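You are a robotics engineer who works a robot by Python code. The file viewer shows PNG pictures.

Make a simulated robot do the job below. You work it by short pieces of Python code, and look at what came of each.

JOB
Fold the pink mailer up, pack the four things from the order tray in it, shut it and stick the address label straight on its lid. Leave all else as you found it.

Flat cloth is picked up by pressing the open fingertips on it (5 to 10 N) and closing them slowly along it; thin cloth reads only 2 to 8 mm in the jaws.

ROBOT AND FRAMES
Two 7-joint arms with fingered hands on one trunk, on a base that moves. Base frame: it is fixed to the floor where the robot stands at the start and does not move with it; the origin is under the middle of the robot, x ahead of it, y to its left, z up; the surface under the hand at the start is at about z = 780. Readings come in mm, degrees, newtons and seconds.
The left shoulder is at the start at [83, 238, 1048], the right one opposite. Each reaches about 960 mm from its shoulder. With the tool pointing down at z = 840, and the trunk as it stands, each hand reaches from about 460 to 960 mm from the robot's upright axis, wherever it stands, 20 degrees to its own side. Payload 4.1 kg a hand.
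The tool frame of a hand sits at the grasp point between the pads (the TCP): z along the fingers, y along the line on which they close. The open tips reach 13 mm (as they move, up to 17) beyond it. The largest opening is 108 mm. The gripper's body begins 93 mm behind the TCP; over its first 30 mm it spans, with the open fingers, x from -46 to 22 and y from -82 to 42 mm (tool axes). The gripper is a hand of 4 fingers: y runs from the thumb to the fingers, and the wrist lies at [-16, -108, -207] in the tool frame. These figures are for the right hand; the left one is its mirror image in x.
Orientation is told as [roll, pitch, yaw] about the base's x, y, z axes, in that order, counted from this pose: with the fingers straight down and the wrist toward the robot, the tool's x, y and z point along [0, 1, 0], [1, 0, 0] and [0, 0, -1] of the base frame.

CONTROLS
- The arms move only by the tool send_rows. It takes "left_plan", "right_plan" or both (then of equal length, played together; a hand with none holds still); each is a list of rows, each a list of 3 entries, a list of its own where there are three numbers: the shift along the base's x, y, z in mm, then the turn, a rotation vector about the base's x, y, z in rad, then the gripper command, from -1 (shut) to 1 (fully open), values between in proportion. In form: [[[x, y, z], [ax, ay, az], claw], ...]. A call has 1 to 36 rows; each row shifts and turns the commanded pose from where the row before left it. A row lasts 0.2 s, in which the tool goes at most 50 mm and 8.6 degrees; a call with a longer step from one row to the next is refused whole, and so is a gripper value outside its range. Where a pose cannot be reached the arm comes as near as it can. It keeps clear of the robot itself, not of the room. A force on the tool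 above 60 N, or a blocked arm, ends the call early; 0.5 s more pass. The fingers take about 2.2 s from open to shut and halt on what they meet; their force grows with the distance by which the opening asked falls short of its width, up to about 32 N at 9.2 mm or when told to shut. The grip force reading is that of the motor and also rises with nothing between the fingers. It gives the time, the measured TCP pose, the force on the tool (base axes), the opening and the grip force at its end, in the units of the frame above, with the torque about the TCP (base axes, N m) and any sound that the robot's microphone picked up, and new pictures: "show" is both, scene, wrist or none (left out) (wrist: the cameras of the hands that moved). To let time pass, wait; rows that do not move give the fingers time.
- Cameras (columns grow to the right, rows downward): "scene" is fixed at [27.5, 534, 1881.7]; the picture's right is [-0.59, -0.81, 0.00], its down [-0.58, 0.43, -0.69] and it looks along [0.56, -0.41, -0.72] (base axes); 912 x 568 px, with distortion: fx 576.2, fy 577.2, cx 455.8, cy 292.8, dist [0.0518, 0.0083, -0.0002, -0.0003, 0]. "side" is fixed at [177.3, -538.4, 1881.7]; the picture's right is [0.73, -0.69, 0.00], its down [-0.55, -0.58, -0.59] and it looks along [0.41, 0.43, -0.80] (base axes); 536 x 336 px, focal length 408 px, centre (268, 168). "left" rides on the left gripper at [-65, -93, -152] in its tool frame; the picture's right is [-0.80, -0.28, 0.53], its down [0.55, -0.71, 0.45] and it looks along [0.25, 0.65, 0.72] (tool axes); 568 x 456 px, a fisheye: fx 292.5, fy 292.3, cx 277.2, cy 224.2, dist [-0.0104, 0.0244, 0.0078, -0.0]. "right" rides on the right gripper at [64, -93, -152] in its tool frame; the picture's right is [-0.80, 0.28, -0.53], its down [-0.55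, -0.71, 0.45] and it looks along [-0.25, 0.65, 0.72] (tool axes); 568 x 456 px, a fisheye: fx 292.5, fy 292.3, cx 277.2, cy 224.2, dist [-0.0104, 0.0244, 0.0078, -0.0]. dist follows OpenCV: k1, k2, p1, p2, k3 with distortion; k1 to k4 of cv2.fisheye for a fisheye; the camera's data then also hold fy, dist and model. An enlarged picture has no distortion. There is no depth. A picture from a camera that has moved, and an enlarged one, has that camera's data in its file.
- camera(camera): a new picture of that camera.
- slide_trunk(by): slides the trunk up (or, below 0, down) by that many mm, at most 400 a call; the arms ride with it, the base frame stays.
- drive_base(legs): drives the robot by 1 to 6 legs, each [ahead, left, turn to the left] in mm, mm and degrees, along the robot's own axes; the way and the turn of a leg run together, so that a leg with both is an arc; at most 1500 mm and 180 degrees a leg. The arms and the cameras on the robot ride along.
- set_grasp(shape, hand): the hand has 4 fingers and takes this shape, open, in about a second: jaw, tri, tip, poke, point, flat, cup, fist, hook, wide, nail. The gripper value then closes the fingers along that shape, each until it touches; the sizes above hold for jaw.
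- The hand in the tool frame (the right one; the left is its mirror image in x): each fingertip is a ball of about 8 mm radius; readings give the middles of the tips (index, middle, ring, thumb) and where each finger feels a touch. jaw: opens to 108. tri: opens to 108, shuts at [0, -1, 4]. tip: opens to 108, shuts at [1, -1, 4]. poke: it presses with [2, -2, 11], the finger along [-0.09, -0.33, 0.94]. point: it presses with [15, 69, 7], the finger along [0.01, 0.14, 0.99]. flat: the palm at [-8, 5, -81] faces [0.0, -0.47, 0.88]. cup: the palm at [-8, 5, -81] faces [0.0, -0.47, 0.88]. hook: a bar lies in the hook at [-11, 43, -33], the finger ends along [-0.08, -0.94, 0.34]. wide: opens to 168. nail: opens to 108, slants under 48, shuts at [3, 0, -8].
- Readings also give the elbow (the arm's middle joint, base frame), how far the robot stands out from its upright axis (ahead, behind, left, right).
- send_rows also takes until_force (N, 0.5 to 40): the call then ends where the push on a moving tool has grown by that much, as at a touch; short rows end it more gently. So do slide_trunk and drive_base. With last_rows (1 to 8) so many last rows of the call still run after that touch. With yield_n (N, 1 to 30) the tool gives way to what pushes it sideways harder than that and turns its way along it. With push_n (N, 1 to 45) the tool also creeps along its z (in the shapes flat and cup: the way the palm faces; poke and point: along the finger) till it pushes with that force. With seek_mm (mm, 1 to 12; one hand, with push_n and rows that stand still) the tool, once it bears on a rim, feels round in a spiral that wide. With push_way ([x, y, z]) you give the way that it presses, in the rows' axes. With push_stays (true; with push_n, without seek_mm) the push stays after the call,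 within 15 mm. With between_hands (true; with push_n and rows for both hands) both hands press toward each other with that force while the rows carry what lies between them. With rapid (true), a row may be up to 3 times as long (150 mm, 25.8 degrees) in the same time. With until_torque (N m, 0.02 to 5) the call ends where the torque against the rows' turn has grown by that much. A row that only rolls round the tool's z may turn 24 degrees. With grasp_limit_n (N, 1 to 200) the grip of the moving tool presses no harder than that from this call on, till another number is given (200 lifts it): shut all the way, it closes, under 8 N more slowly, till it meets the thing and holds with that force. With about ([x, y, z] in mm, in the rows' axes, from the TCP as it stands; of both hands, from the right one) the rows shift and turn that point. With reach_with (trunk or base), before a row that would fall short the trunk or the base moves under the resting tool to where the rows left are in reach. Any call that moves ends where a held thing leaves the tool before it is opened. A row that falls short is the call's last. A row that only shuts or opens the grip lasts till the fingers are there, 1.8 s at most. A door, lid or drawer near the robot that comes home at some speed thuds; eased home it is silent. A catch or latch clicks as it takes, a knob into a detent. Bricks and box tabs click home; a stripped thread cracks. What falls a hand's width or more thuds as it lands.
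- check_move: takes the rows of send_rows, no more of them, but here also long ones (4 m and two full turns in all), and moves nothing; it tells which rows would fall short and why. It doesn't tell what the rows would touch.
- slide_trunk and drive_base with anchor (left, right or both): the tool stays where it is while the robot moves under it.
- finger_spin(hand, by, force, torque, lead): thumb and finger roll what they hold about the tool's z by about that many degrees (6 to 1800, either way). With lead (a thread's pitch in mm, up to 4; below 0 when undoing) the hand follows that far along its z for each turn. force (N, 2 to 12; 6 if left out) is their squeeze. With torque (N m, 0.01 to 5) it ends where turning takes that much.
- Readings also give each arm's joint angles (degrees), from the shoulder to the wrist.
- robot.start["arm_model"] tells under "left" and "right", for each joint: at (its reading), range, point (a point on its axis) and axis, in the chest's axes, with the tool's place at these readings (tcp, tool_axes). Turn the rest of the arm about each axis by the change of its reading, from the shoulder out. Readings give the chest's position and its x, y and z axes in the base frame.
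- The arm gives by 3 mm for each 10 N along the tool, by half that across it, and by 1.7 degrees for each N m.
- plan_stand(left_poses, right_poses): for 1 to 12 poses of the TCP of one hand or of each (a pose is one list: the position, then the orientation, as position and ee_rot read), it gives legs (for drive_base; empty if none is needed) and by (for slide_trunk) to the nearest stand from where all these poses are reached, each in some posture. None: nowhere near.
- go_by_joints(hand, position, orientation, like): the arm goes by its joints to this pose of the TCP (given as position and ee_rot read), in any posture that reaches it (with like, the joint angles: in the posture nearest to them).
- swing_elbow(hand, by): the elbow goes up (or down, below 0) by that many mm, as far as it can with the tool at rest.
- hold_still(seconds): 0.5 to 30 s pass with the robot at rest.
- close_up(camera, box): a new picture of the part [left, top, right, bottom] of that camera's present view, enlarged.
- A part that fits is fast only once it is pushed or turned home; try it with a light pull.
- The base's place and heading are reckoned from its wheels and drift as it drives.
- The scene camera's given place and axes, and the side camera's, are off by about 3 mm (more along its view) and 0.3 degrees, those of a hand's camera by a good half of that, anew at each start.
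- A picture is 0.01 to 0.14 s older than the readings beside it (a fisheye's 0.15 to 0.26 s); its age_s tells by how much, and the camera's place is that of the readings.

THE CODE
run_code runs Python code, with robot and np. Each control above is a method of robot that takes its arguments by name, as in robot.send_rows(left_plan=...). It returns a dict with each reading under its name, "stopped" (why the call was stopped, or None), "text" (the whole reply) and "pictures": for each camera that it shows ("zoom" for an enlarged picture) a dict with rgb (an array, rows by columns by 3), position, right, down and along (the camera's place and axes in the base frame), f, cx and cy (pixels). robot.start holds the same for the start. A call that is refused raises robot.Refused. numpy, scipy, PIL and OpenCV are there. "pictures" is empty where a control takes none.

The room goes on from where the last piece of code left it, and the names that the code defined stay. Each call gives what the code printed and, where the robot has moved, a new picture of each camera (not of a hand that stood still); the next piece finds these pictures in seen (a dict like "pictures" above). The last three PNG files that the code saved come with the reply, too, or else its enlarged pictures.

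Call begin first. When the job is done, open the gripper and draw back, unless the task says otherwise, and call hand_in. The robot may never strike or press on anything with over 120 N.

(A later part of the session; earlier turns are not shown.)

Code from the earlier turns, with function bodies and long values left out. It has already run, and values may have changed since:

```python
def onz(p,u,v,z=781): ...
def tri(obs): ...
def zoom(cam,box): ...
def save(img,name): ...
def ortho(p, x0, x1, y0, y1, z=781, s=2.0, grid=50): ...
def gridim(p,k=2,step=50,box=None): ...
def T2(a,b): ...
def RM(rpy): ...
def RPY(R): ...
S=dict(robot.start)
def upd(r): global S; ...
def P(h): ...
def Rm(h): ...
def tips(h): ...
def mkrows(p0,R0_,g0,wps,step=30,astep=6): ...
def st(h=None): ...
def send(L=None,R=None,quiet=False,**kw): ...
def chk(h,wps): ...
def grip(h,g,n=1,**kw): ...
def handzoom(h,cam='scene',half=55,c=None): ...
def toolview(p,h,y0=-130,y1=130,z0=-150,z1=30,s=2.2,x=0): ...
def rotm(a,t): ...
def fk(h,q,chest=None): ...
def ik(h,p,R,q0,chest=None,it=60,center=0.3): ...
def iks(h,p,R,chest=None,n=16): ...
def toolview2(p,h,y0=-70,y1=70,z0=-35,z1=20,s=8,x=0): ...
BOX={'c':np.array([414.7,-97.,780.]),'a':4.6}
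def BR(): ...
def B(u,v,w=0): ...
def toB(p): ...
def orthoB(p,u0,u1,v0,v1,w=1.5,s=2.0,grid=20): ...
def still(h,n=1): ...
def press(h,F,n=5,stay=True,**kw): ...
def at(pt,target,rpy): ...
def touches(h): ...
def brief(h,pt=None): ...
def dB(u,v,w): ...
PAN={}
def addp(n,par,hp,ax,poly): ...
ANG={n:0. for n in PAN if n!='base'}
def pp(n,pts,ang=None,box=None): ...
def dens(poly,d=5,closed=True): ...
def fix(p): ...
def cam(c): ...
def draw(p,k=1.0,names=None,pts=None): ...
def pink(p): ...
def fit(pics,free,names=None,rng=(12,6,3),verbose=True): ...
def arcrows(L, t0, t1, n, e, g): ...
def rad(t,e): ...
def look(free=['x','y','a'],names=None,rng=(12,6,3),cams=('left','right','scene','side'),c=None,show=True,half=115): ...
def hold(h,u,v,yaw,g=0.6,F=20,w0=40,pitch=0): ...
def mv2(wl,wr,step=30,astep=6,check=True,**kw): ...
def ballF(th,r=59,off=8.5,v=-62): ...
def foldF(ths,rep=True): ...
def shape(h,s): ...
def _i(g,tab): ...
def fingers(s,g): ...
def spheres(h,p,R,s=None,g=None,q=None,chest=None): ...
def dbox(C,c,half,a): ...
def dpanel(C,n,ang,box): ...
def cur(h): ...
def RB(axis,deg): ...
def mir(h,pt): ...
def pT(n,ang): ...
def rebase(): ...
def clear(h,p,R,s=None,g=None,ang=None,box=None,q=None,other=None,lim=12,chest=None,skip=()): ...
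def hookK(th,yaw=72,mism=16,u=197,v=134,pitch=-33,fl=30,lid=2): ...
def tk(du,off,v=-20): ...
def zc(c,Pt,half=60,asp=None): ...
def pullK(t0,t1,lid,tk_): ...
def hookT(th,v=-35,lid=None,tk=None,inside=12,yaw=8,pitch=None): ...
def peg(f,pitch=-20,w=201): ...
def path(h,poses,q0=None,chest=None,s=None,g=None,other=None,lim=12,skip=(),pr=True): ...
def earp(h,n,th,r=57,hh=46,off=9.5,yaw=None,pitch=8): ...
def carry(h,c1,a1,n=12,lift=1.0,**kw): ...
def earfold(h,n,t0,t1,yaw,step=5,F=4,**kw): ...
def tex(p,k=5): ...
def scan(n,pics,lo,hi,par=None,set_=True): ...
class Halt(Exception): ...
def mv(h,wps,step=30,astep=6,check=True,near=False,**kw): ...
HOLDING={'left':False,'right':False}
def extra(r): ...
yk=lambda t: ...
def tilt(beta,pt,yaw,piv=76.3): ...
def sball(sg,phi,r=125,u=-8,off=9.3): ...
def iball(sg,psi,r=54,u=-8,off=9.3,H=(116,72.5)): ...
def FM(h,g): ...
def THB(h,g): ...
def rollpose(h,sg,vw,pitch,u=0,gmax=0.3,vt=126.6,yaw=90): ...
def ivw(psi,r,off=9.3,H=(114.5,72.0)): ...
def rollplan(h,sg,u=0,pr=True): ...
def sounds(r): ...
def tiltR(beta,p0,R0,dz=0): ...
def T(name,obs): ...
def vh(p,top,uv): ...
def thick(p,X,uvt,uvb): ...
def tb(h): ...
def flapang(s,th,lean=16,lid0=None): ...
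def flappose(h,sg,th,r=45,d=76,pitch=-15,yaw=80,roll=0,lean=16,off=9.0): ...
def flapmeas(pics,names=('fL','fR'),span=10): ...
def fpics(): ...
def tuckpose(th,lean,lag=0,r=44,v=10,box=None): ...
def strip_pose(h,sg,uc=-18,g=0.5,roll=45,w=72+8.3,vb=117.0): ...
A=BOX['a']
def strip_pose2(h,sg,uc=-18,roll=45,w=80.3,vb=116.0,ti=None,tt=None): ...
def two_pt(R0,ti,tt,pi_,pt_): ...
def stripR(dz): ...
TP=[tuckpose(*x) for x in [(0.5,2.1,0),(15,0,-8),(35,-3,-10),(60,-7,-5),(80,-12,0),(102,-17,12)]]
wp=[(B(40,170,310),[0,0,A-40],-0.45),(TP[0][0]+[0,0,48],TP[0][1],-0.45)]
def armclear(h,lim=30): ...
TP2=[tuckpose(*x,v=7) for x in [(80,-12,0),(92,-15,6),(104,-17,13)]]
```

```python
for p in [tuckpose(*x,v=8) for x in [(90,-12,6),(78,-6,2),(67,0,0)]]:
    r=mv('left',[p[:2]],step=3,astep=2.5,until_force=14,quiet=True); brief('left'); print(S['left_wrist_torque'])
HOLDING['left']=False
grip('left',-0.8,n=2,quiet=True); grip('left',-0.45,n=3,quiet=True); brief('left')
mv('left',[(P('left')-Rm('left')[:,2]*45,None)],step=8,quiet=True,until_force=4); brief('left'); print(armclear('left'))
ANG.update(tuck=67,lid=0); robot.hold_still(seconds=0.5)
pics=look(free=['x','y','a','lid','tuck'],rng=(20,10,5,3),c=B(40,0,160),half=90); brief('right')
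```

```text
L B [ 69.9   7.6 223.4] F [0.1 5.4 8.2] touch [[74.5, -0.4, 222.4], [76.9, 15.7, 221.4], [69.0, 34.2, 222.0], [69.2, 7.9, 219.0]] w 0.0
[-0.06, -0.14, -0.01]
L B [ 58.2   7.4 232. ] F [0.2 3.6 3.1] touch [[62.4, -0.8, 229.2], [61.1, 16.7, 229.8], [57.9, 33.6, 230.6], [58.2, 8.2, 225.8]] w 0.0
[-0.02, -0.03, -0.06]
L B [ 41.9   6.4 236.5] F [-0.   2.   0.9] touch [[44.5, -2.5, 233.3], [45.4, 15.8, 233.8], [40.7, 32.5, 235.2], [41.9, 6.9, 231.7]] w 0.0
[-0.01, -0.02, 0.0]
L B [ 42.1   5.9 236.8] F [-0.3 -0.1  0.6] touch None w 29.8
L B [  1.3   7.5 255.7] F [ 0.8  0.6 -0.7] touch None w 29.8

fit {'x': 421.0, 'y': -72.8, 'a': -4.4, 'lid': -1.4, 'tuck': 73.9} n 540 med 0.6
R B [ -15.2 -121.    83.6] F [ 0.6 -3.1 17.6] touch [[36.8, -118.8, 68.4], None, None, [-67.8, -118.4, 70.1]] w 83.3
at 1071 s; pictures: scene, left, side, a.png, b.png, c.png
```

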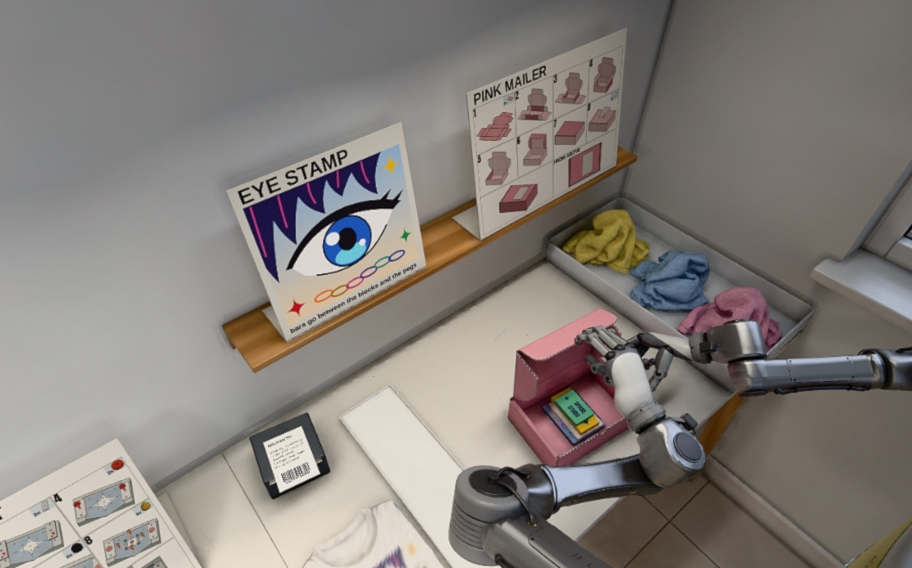

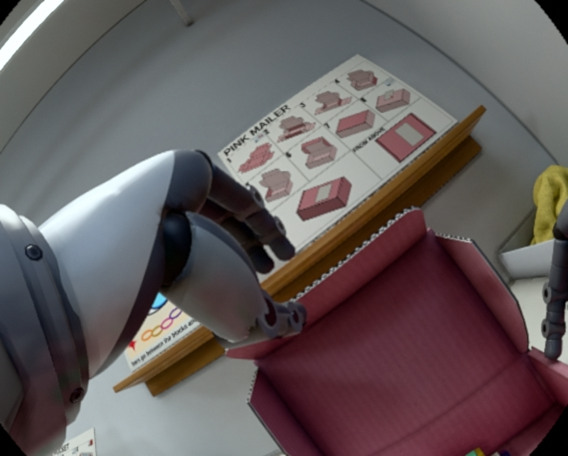

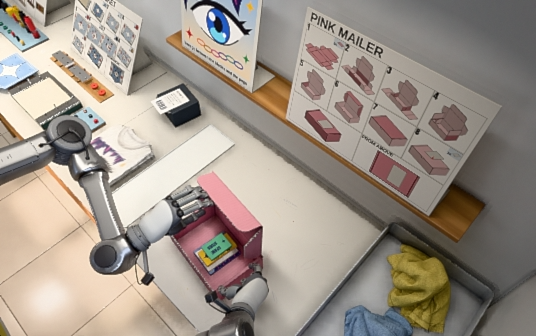

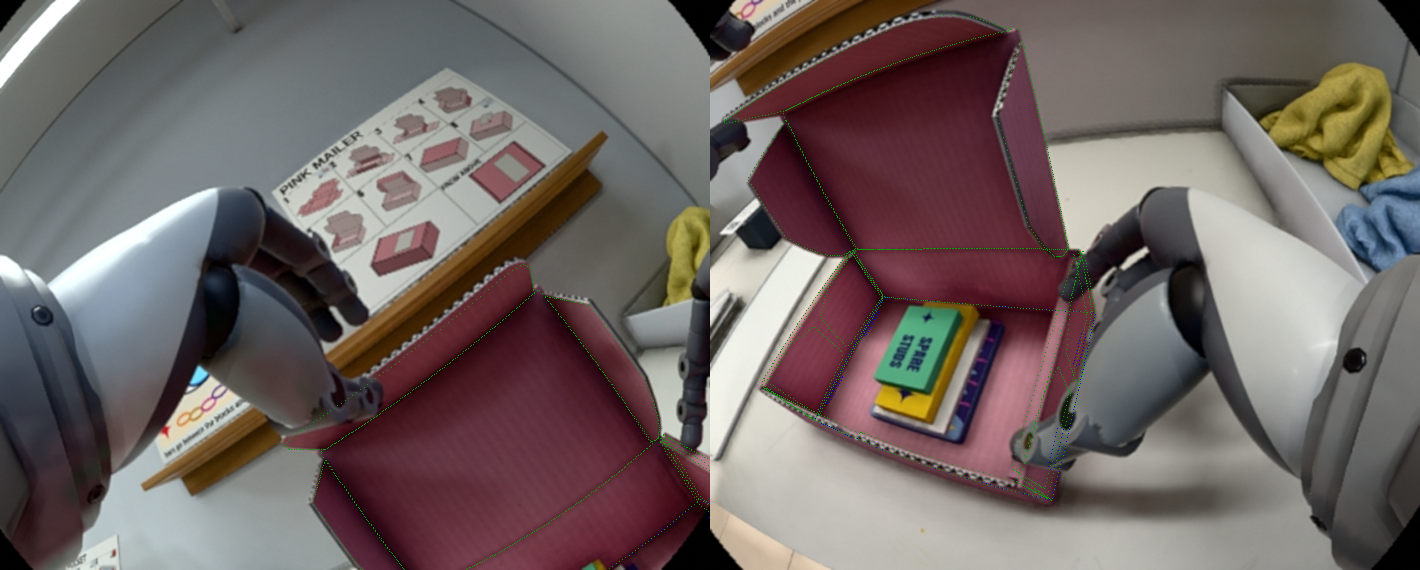

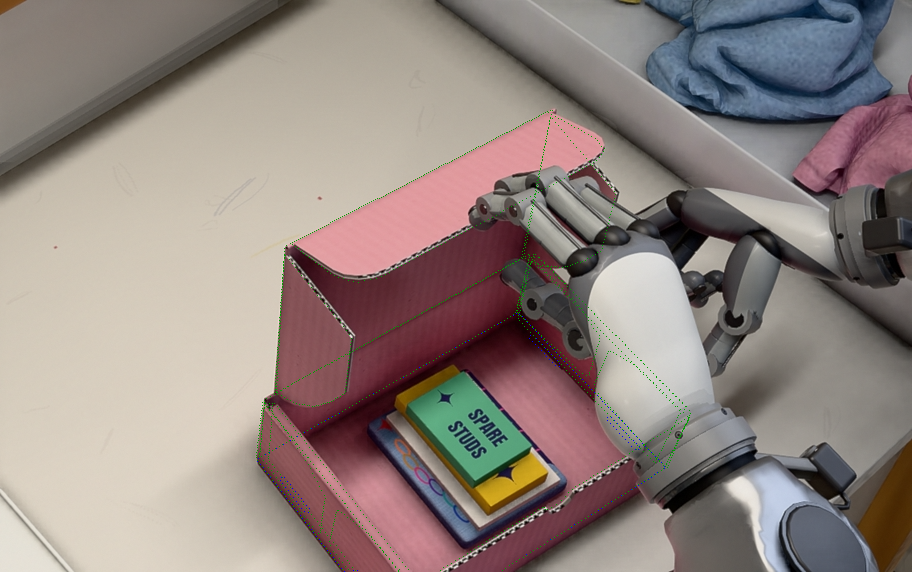

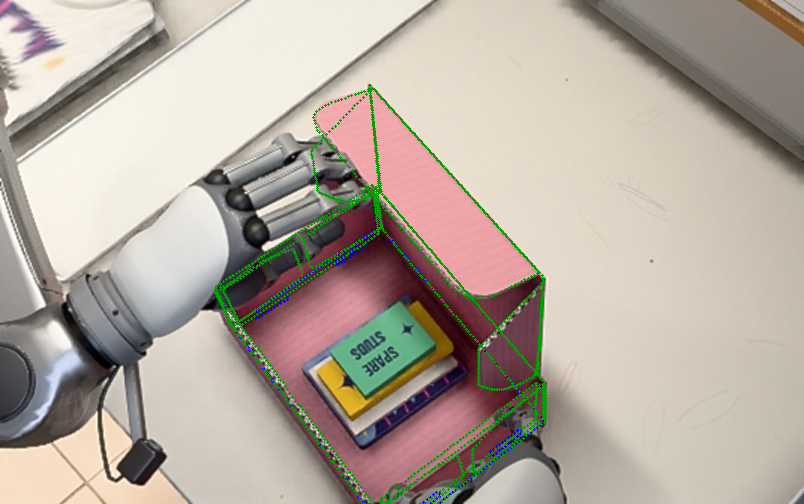

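```python
pl=list(pics.values())
fit(pl,['x','y','a'],['base','F','K','sL','sR'],(8,5,3)); fit(pl,['lid','tuck'],['lid','tuck','fL','fR'],(8,5,3)); A=BOX['a']
print(toB(P('right')),touches('right'))
def closepose(lam,th,a,r=35,pitch=None,g=None,v=0,h='left'):
    an=dict(ANG,lid=lam,tuck=th)
    Fp=toB(pp('lid',[(295-a,0,-9.0)],an)[0]); Tp=toB(pp('tuck',[(295+r,0,-9.0)],an)[0])
    Fp=np.array(Fp,float); Tp=np.array(Tp,float)
    if pitch is None:
        D=np.hypot(Fp[0]-Tp[0],Fp[2]-Tp[2]); gs=np.arange(-0.9,1,0.005)
        g=gs[np.argmin([abs(np.linalg.norm((FM(h,x)-THB(h,x))[1:])-D) for x in gs])]
        d=FM(h,g)-THB(h,g); pitch=-np.degrees(np.arctan2(Fp[2]-Tp[2],Fp[0]-Tp[0]))-np.degrees(np.arctan2(d[2],d[1]))
    o=[0,pitch,BOX['a']]; R=RM(o)
    p=B(Fp[0],v+FM(h,g)[0]-THB(h,g)[0],Fp[2])-R@FM(h,g)
    return (p,o,round(float(g),3)),{'lid':lam,'tuck':th}
th0=ANG['tuck']
CP=[closepose(-6,th0,24,pitch=16,g=0.9),closepose(10,th0,28,pitch=16,g=0.9),closepose(22,th0,33,pitch=15,g=0.9),closepose(34,th0,39,pitch=14,g=0.9),closepose(44,th0,45,pitch=12,g=0.75),
    closepose(47,80,46),closepose(52,90,47),closepose(57,99,48),closepose(62,103,49),closepose(67,103,50),closepose(72,102,50)]
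q=np.array(S['left_joint angles'],float)
pre=(CP[0][0][0]+[0,0,65],CP[0][0][1])
q=ik('left',pre[0],RM(pre[1]),q)[0]; path('left',[pre],q0=q,s='jaw',g=0.9,lim=10,other=cur('right'))
for c_,an in CP:
    print(an,np.round(c_[1][1]),c_[2],'tip',toB(pp('tuck',[(358,0,0)],dict(ANG,**an))[0]),'thumb',toB(c_[0]+RM(c_[1])@THB('left',c_[2])),end=' | ')
    path('left',[(c_[0],c_[1],an)],q0=q,s='jaw',g=c_[2],lim=8,other=cur('right')); q=ik('left',c_[0],RM(c_[1]),q)[0]
```

```text
fit {'x': 417.6, 'y': -70.9, 'a': -4.9} n 147 med 0.53
fit {'lid': -2.9, 'tuck': 75.1} n 363 med 0.65
[ -10.8 -122.7   83.6] [[41.2, -120.1, 68.4], None, None, [-63.4, -120.5, 70.1]]
0 OK  39 [103  29 -86  93  84 -75  81] 
{'lid': -6, 'tuck': np.float64(75.12548683198206)} 16 0.9 tip [ 39.7  -0.  242.6] thumb [ -8.9  -0.  228. ] | 0 OK  41 [ 96  28 -87  93  77 -74  84] index1/lid:-3 index1/tuck:-3 midT/lid:-0 ringT/lid:1 ring1/tuck:8
{'lid': 10, 'tuck': np.float64(75.12548683198206)} 16 0.9 tip [ -6.2  -0.  225.4] thumb [-43.2  -0.  226.3] | 0 OK  41 [ 97  30 -88 101  76 -74  90] midT/lid:-0 indexT/lid:-0 ringT/lid:2 index1/tuck:4
{'lid': 22, 'tuck': np.float64(75.12548683198206)} 15 0.9 tip [-36.5  -0.  204.4] thumb [-67.    0.  215.1] | 0 OK  37 [ 96  31 -89 107  73 -74  95] indexT/lid:-0 midT/lid:-0 ringT/lid:2
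{'lid': 34, 'tuck': np.float64(75.12548683198206)} 14 0.9 tip [-61.8   0.  177.6] thumb [-87.   -0.  198.9] | 0 OK  32 [ 94  31 -89 111  69 -75 100] indexT/lid:-0 midT/lid:-0 ringT/lid:3
{'lid': 44, 'tuck': np.float64(75.12548683198206)} 12 0.75 tip [-78.3   0.  151.7] thumb [-92.3  -0.  178.5] | 0 OK  30 [ 92  31 -90 114  63 -77 103] indexT/lid:-0 midT/lid:-0 ringT/lid:4
{'lid': 47, 'tuck': 80} 9.0 0.075 tip [-79.4  -0.  138.9] thumb [-61.8  -0.  162.5] | 0 OK  30 [ 89  30 -90 113  57 -78 103] midT/lid:-0 indexT/lid:-0 thumbT/tuck:-0 ringT/lid:4
{'lid': 52, 'tuck': 90} -0.0 0.02 tip [-76.9   0.  117.2] thumb [-65.9   0.  144.5] | 0 OK  26 [ 84  29 -91 117  43 -84 108] thumbT/tuck:-0 indexT/lid:-0 midT/lid:-0 ringT/lid:4
{'lid': 57, 'tuck': 99} -8.0 -0.03 tip [-71.8  -0.   98.6] thumb [-67.9  -0.  127.7] | 0 OK  24 [ 77  28 -91 119  29 -91 109] indexT/lid:-0 midT/lid:-0 thumbT/tuck:-0 ringT/lid:4
{'lid': 62, 'tuck': 103} -14.0 -0.05 tip [-69.5   0.   84. ] thumb [-70.2  -0.  113.4] | 0 OK  18 [ 68  25 -88 119  16 -97 104] indexT/lid:-0 midT/lid:-0 thumbT/tuck:-0 ringT/lid:4
{'lid': 67, 'tuck': 103} -19.0 -0.035 tip [-70.1   0.   71. ] thumb [-73.4   0.  100.2] | 0 OK  15 [ 51  19 -76 116  -3 -99  87] indexT/lid:-0 midT/lid:-0 thumbT/tuck:0 ringT/lid:4
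{'lid': 72, 'tuck': 102} -23.0 -0.03 tip [-70.7  -0.   58.2] thumb [-75.8   0.   87.2] | 0 OK  26 [ 26   4 -58 111 -28 -89  58] thumbT/tuck:-0 indexT/lid:-0 midT/lid:-0 ringT/lid:4
at 1071 s; pictures: none, as the robot has not moved
```

```python
BOX['c']=np.array([417.2,-72.0,780.]); BOX['a']=-4.4; A=BOX['a']; ANG['lid']=-2.5; th0=73.5
CP=[closepose(-8,th0,24,pitch=16,g=0.9),closepose(10,th0,28,pitch=16,g=0.9),closepose(22,th0,33,pitch=15,g=0.9),closepose(34,th0,39,pitch=14,g=0.9),closepose(44,th0,45,pitch=12,g=0.75)]
pre=(CP[0][0][0]+[8,0,62],CP[0][0][1],0.9)
wp=[(B(-8,5,285),[0,-45,A],-0.2),(B(10,0,300),[0,-10,A],0.6),pre]
path('left',[(w_[0],w_[1]) for w_ in wp],s='jaw',g=0.6,lim=20,other=cur('right'))
mv('left',wp,quiet=True,astep=5); print(S['left_joint angles'])
r=mv('left',[(CP[0][0][0]+[8,0,0],CP[0][0][1],0.9)],step=6,until_force=4,quiet=True); brief('left',FM('left',0.9))
for c_,an in CP[1:4]:
    r=mv('left',[c_],step=5,astep=2.5,until_force=7,quiet=True); ANG.update(an); brief('left',FM('left',c_[2]))
    if r['stopped']: break
pics=look(free=['lid','tuck'],rng=(20,10,5,3),c=B(10,0,130),half=90); brief('right')
```

```text
0 OK  23 [ 36   0 -51 116 -38 -87  49] 
1 OK  16 [ 84  30 -70 117  42 -98  94] 
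2 OK  39 [102  28 -85  90  84 -76  80] 
[82.1, 19.5, -56.0, 88.8, 61.9, -100.5, 72.9]
L B [116.6   4.8 193. ] F [ 0.7 -0.1 -0.1] touch None w 102.2
L B [ 70.    2.4 191.6] F [ 0.6 -0.5  0.8] touch [[63.4, -16.4, 190.8], [62.8, 2.6, 190.1], None, None] w 104.0
L B [ 44.7   3.3 184.1] F [2.2 1.4 1.5] touch [[38.7, -15.5, 181.2], [38.0, 3.6, 182.0], None, None] w 102.5
L B [ 27.7   3.7 169.6] F [ 2.6 -0.5  3.2] touch [[21.4, -14.4, 165.3], [22.1, 4.0, 165.9], None, None] w 104.6
fit {'lid': 31.8, 'tuck': 63.0} n 730 med 1.12
R B [ -11.3 -120.7   84.4] F [-0.2 -1.2 17.6] touch [[40.8, -119.0, 70.9], None, None, [-64.2, -118.4, 71.1]] w 81.2
at 1084 s; pictures: scene, left, side, a.png, b.png, c.png
```

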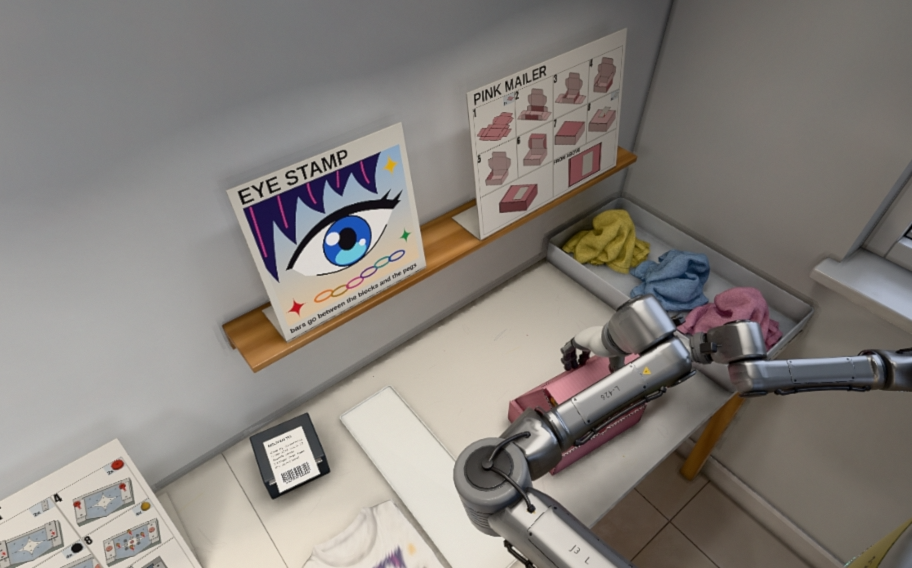

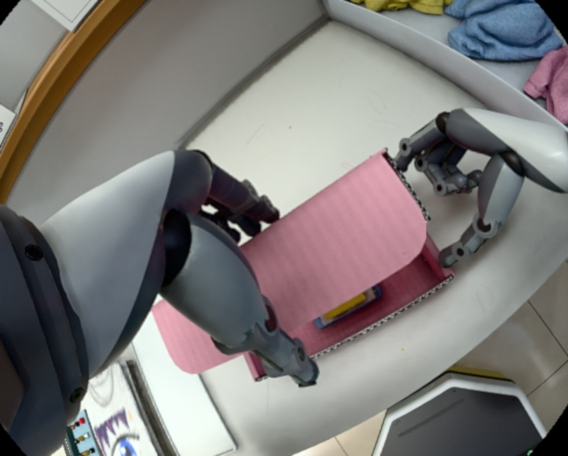

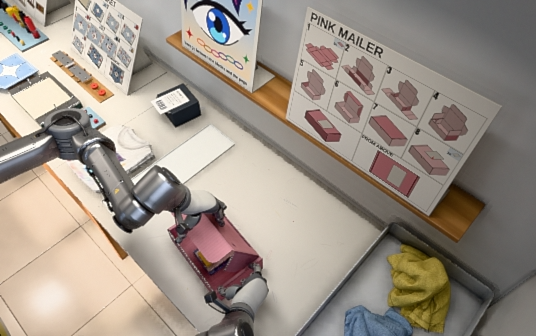

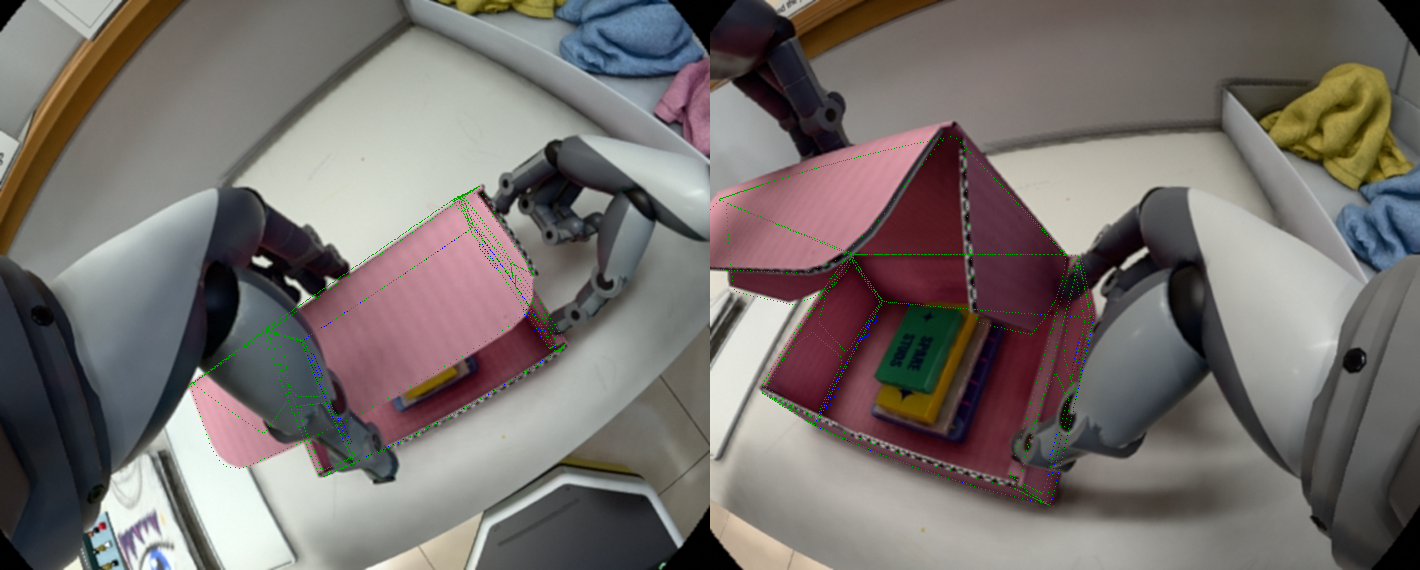

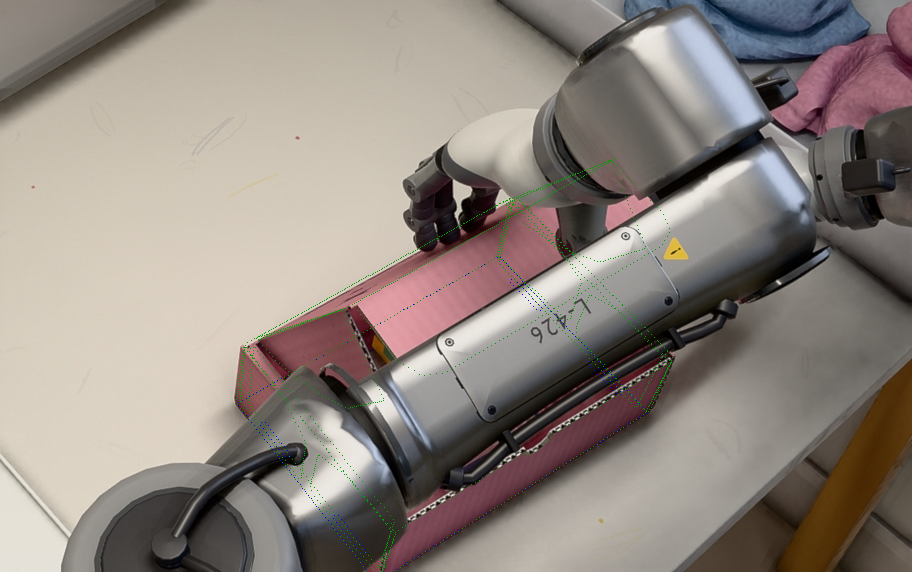

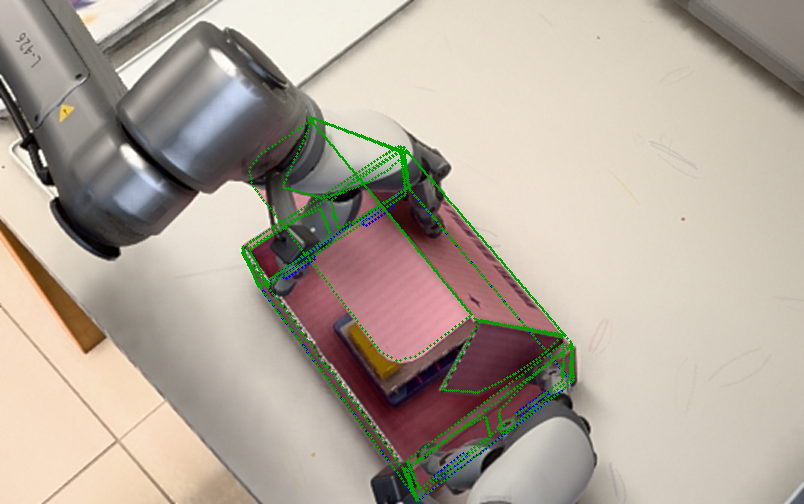

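```python
za=zc('side',B(20,-108,130),22); zb=zc('right',B(0,-106,170),75); zd=zc('left',B(-10,-106,190),70)
save(gridim(za,k=2),'a.png'); save(gridim(zb,k=2),'b.png'); save(gridim(zd,k=2),'c.png')
```

```text
at 1084 s; pictures: a.png, b.png, c.png
```

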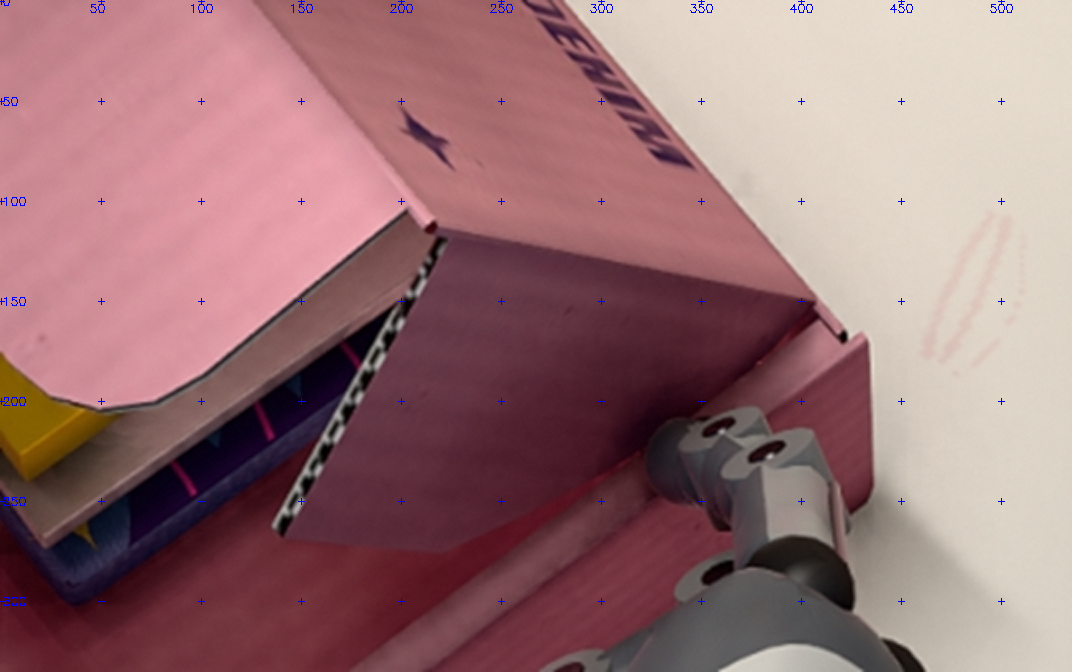

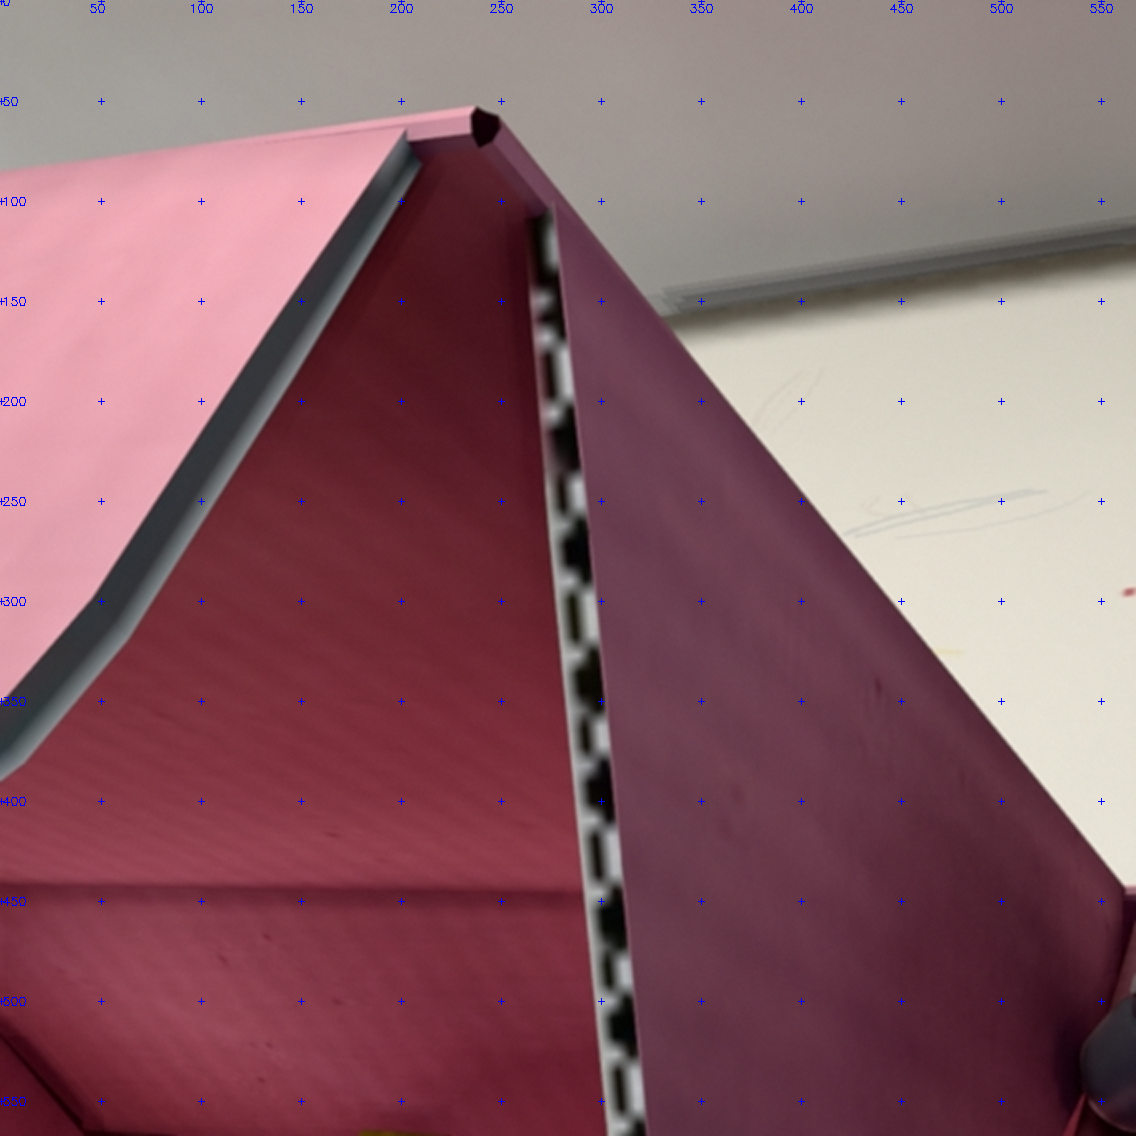

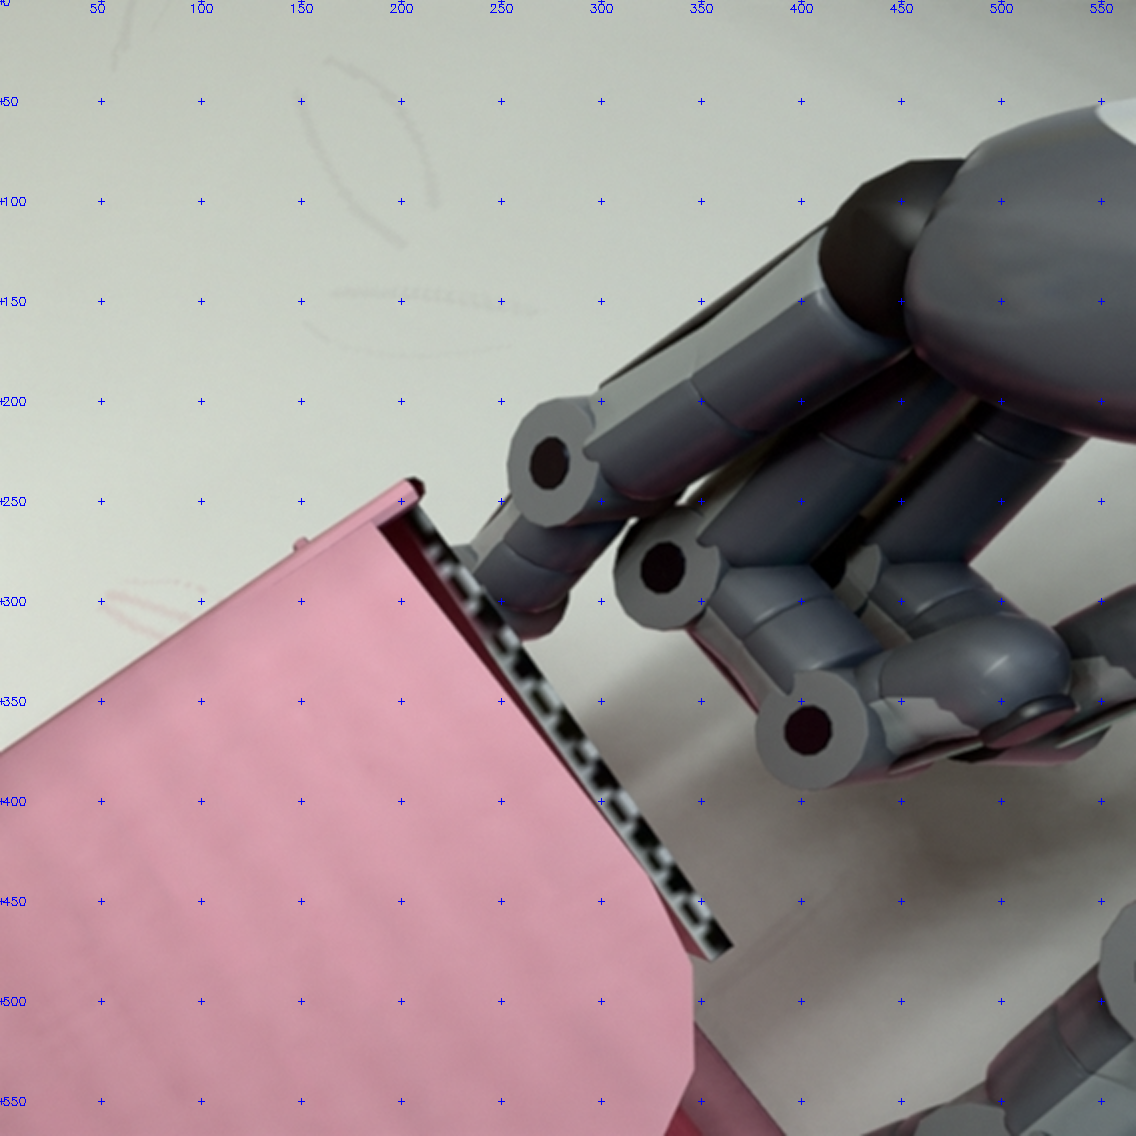

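```python
def TB3(name,obs):
    X,e=tri(obs); print(name,toB(X),np.round(e,1)); return np.array(toB(X),float)
ap=TB3('apex',[(za,217,114),(zb,241.5,62.5),(zd,207,243)])
rt=TB3('root',[(za,204,105),(zb,206,73),(zd,188,262)])
te=TB3('tuck side end',[(za,103,188),(zb,57,309),(zd,325,440)])
ft_=TB3('flap tip',[(za,139,265),(zd,361,475)])
hg=toB(onz(za,421,168,780+70.5)); print('hinge end',hg)
print('lid len',np.hypot(ap[0]-78.2,ap[2]-70.3),'ang',np.degrees(np.arctan2(78.2-ap[0],ap[2]-70.3)),'tuck dir',np.degrees(np.arctan2(rt[0]-te[0],te[2]-rt[2])),'len',np.hypot(*(te-ap)[[0,2]]))
print(toB(pp('lid',[(295,-106.5,0)])[0]), toB(pp('lid',[(145.8,-106.5,0)])[0]))
save(draw(zb,2),'a.png'); save(draw(za,2),'b.png')
```

```text
apex [   1.6 -108.7  202.9] [1.6 1.6 2.2]
root [   0.5 -104.   202.8] [1.2 1.5 2. ]
tuck side end [ -38.6 -103.9  196.8] [1.5 2.  2.5]
flap tip [ -36.3 -112.8  145.1] [0.8 0.8]
hinge end [  75.6 -117.1   70.5]
lid len 153.08133838802405 ang 30.006891205259507 tuck dir 98.74568049283532 len 40.71973641903329
[   3.2 -106.5  199.6] [  78.2 -106.5   70.7]
at 1084 s; pictures: a.png, b.png
```

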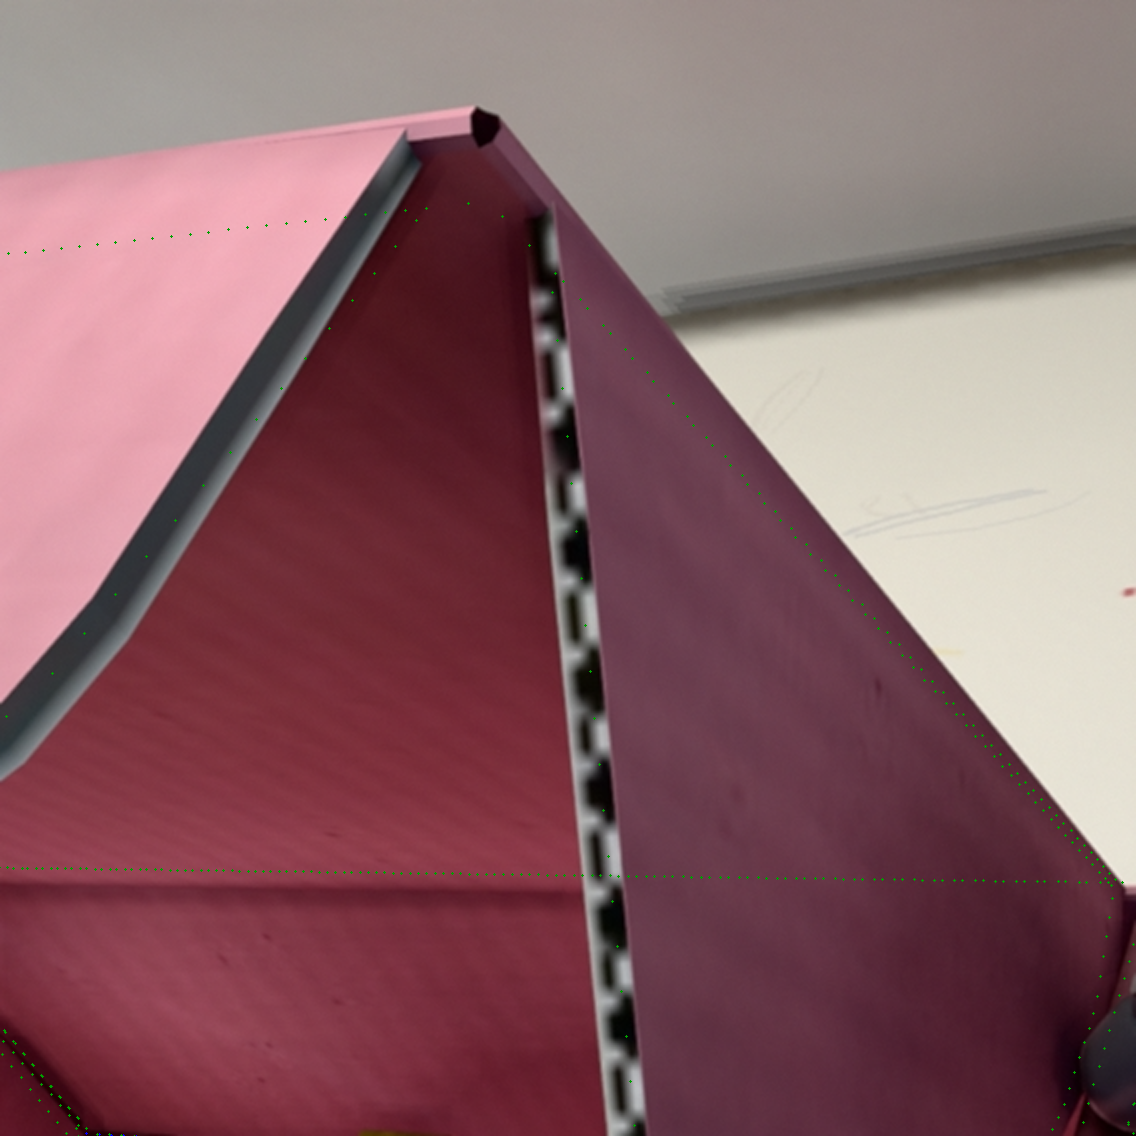

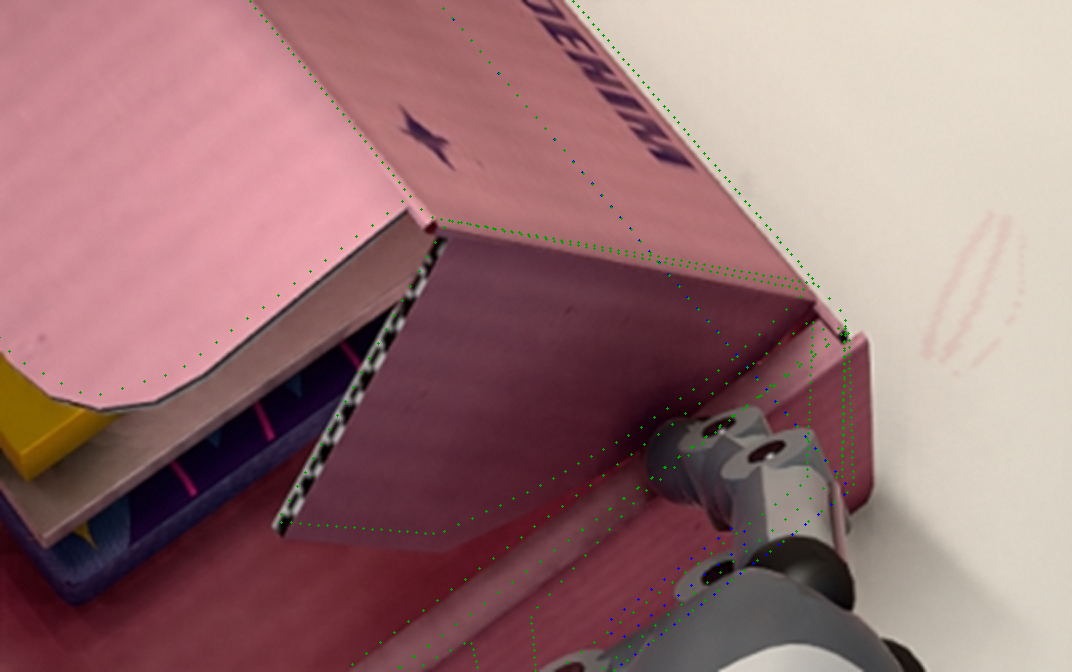

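```python
import inspect
print(ANG)
for k,v in PAN.items():
    if k in ('lid','tuck','back','base') or 'lid' in k or 'flap' in k: print(k,v)
print(CP)
tb('left'); tb('right')
```

```text
{'F': np.float64(87.82251110924781), 'K': np.float64(88.41117234627548), 'lid': np.float64(31.789380432429738), 'tuck': np.float64(63.00653777302207), 'eFL': 88.5, 'eKL': 87.5, 'sL': 90, 'tL': 92, 'iL': 88, 'fL': 96.5, 'eFR': 89.5, 'eKR': 87.5, 'sR': 90, 'tR': 92, 'iR': 88, 'fR': 85.5, 'bp': 0.0, 'br': 0.0, 'bz': 0.0, 'bu': 0.0, 'bv': 0.0, 'by': 0.0}
base {'par': None, 'hp': array([0., 0., 0.]), 'ax': array([1., 0., 0.]), 'poly': array([[ -76.3, -117. ,    0. ],
       [ -76.3,  117. ,    0. ],
       [  76.3,  117. ,    0. ],
       [  76.3, -117. ,    0. ]])}
lid {'par': 'K', 'hp': array([145.8,   0. ,   0. ]), 'ax': array([ 0., -1.,  0.]), 'poly': array([[ 145.8, -106.5,    0. ],
       [ 295. , -106.5,    0. ],
       [ 295. ,  106.5,    0. ],
       [ 145.8,  106.5,    0. ]])}
tuck {'par': 'lid', 'hp': array([295.,   0.,   0.]), 'ax': array([ 0., -1.,  0.]), 'poly': array([[ 295. , -102. ,    0. ],
       [ 340. , -102. ,    0. ],
       [ 352.7,  -96.7,    0. ],
       [ 358. ,  -84. ,    0. ],
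       [ 358. ,   84. ,    0. ],
       [ 352.7,   96.7,    0. ],
       [ 340. ,  102. ,    0. ],
       [ 295. ,  102. ,    0. ]])}
[((array([468.6, -82.7, 992.9]), [0, 16, -4.4], 0.9), {'lid': -8, 'tuck': 73.5}), ((array([430.2, -79.7, 992.2]), [0, 16, -4.4], 0.9), {'lid': 10, 'tuck': 73.5}), ((array([406.6, -77.9, 982. ]), [0, 15, -4.4], 0.9), {'lid': 22, 'tuck': 73.5}), ((array([387. , -76.4, 966.9]), [0, 14, -4.4], 0.9), {'lid': 34, 'tuck': 73.5}), ((array([378.3, -75.3, 949.3]), [0, 12, -4.4], 0.75), {'lid': 44, 'tuck': 73.5})]
L [387.9 -76.4 967.8] F [2.6, -0.7, 3.2] w 104.6 gf 0.0 touch [[437.4, -88.0, 945.3], [439.5, -69.7, 945.9], None, None]
R [ 396.7 -191.5  864.4] F [-0.3, -1.2, 17.6] w 81.2 gf 0.0 touch [[448.8, -193.8, 850.9], None, None, [344.1, -185.1, 851.1]]
at 1084 s; pictures: none, as the robot has not moved
```

```python
for k in ('K','fL','fR','F'): print(k,PAN[k])
pics=look(free=None,c=B(0,0,120),half=130)
```

```text
K {'par': 'base', 'hp': array([76.3,  0. ,  0. ]), 'ax': array([ 0., -1.,  0.]), 'poly': array([[  76.3, -114.5,    0. ],
       [ 145.8, -114.5,    0. ],
       [ 145.8,  114.5,    0. ],
       [  76.3,  114.5,    0. ]])}
fL {'par': 'lid', 'hp': array([  0. , 106.5,   0. ]), 'ax': array([1., 0., 0.]), 'poly': array([[288. , 106.5,   0. ],
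       [267. , 167. ,   0. ],
       [211. , 167. ,   0. ],
       [190. , 156. ,   0. ],
       [170. , 142. ,   0. ],
       [156. , 126. ,   0. ],
       [148. , 108. ,   0. ]])}
fR {'par': 'lid', 'hp': array([   0. , -106.5,    0. ]), 'ax': array([-1.,  0.,  0.]), 'poly': array([[ 288. , -106.5,    0. ],
       [ 267. , -167. ,    0. ],
       [ 211. , -167. ,    0. ],
       [ 190. , -156. ,    0. ],
       [ 170. , -142. ,    0. ],
       [ 156. , -126. ,    0. ],
       [ 148. , -108. ,    0. ]])}
F {'par': 'base', 'hp': array([-76.3,   0. ,   0. ]), 'ax': array([0., 1., 0.]), 'poly': array([[ -76.3, -114.5,    0. ],
       [-145.5, -114.5,    0. ],
       [-145.5,  -11. ,    0. ],
       [-137.7,   -7.8,    0. ],
       [-134.5,    0. ,    0. ],
       [-137.7,    7.8,    0. ],
       [-145.5,   11. ,    0. ],
       [-145.5,  114.5,    0. ],
       [ -76.3,  114.5,    0. ]])}
at 1084 s; pictures: a.png, b.png, c.png
```

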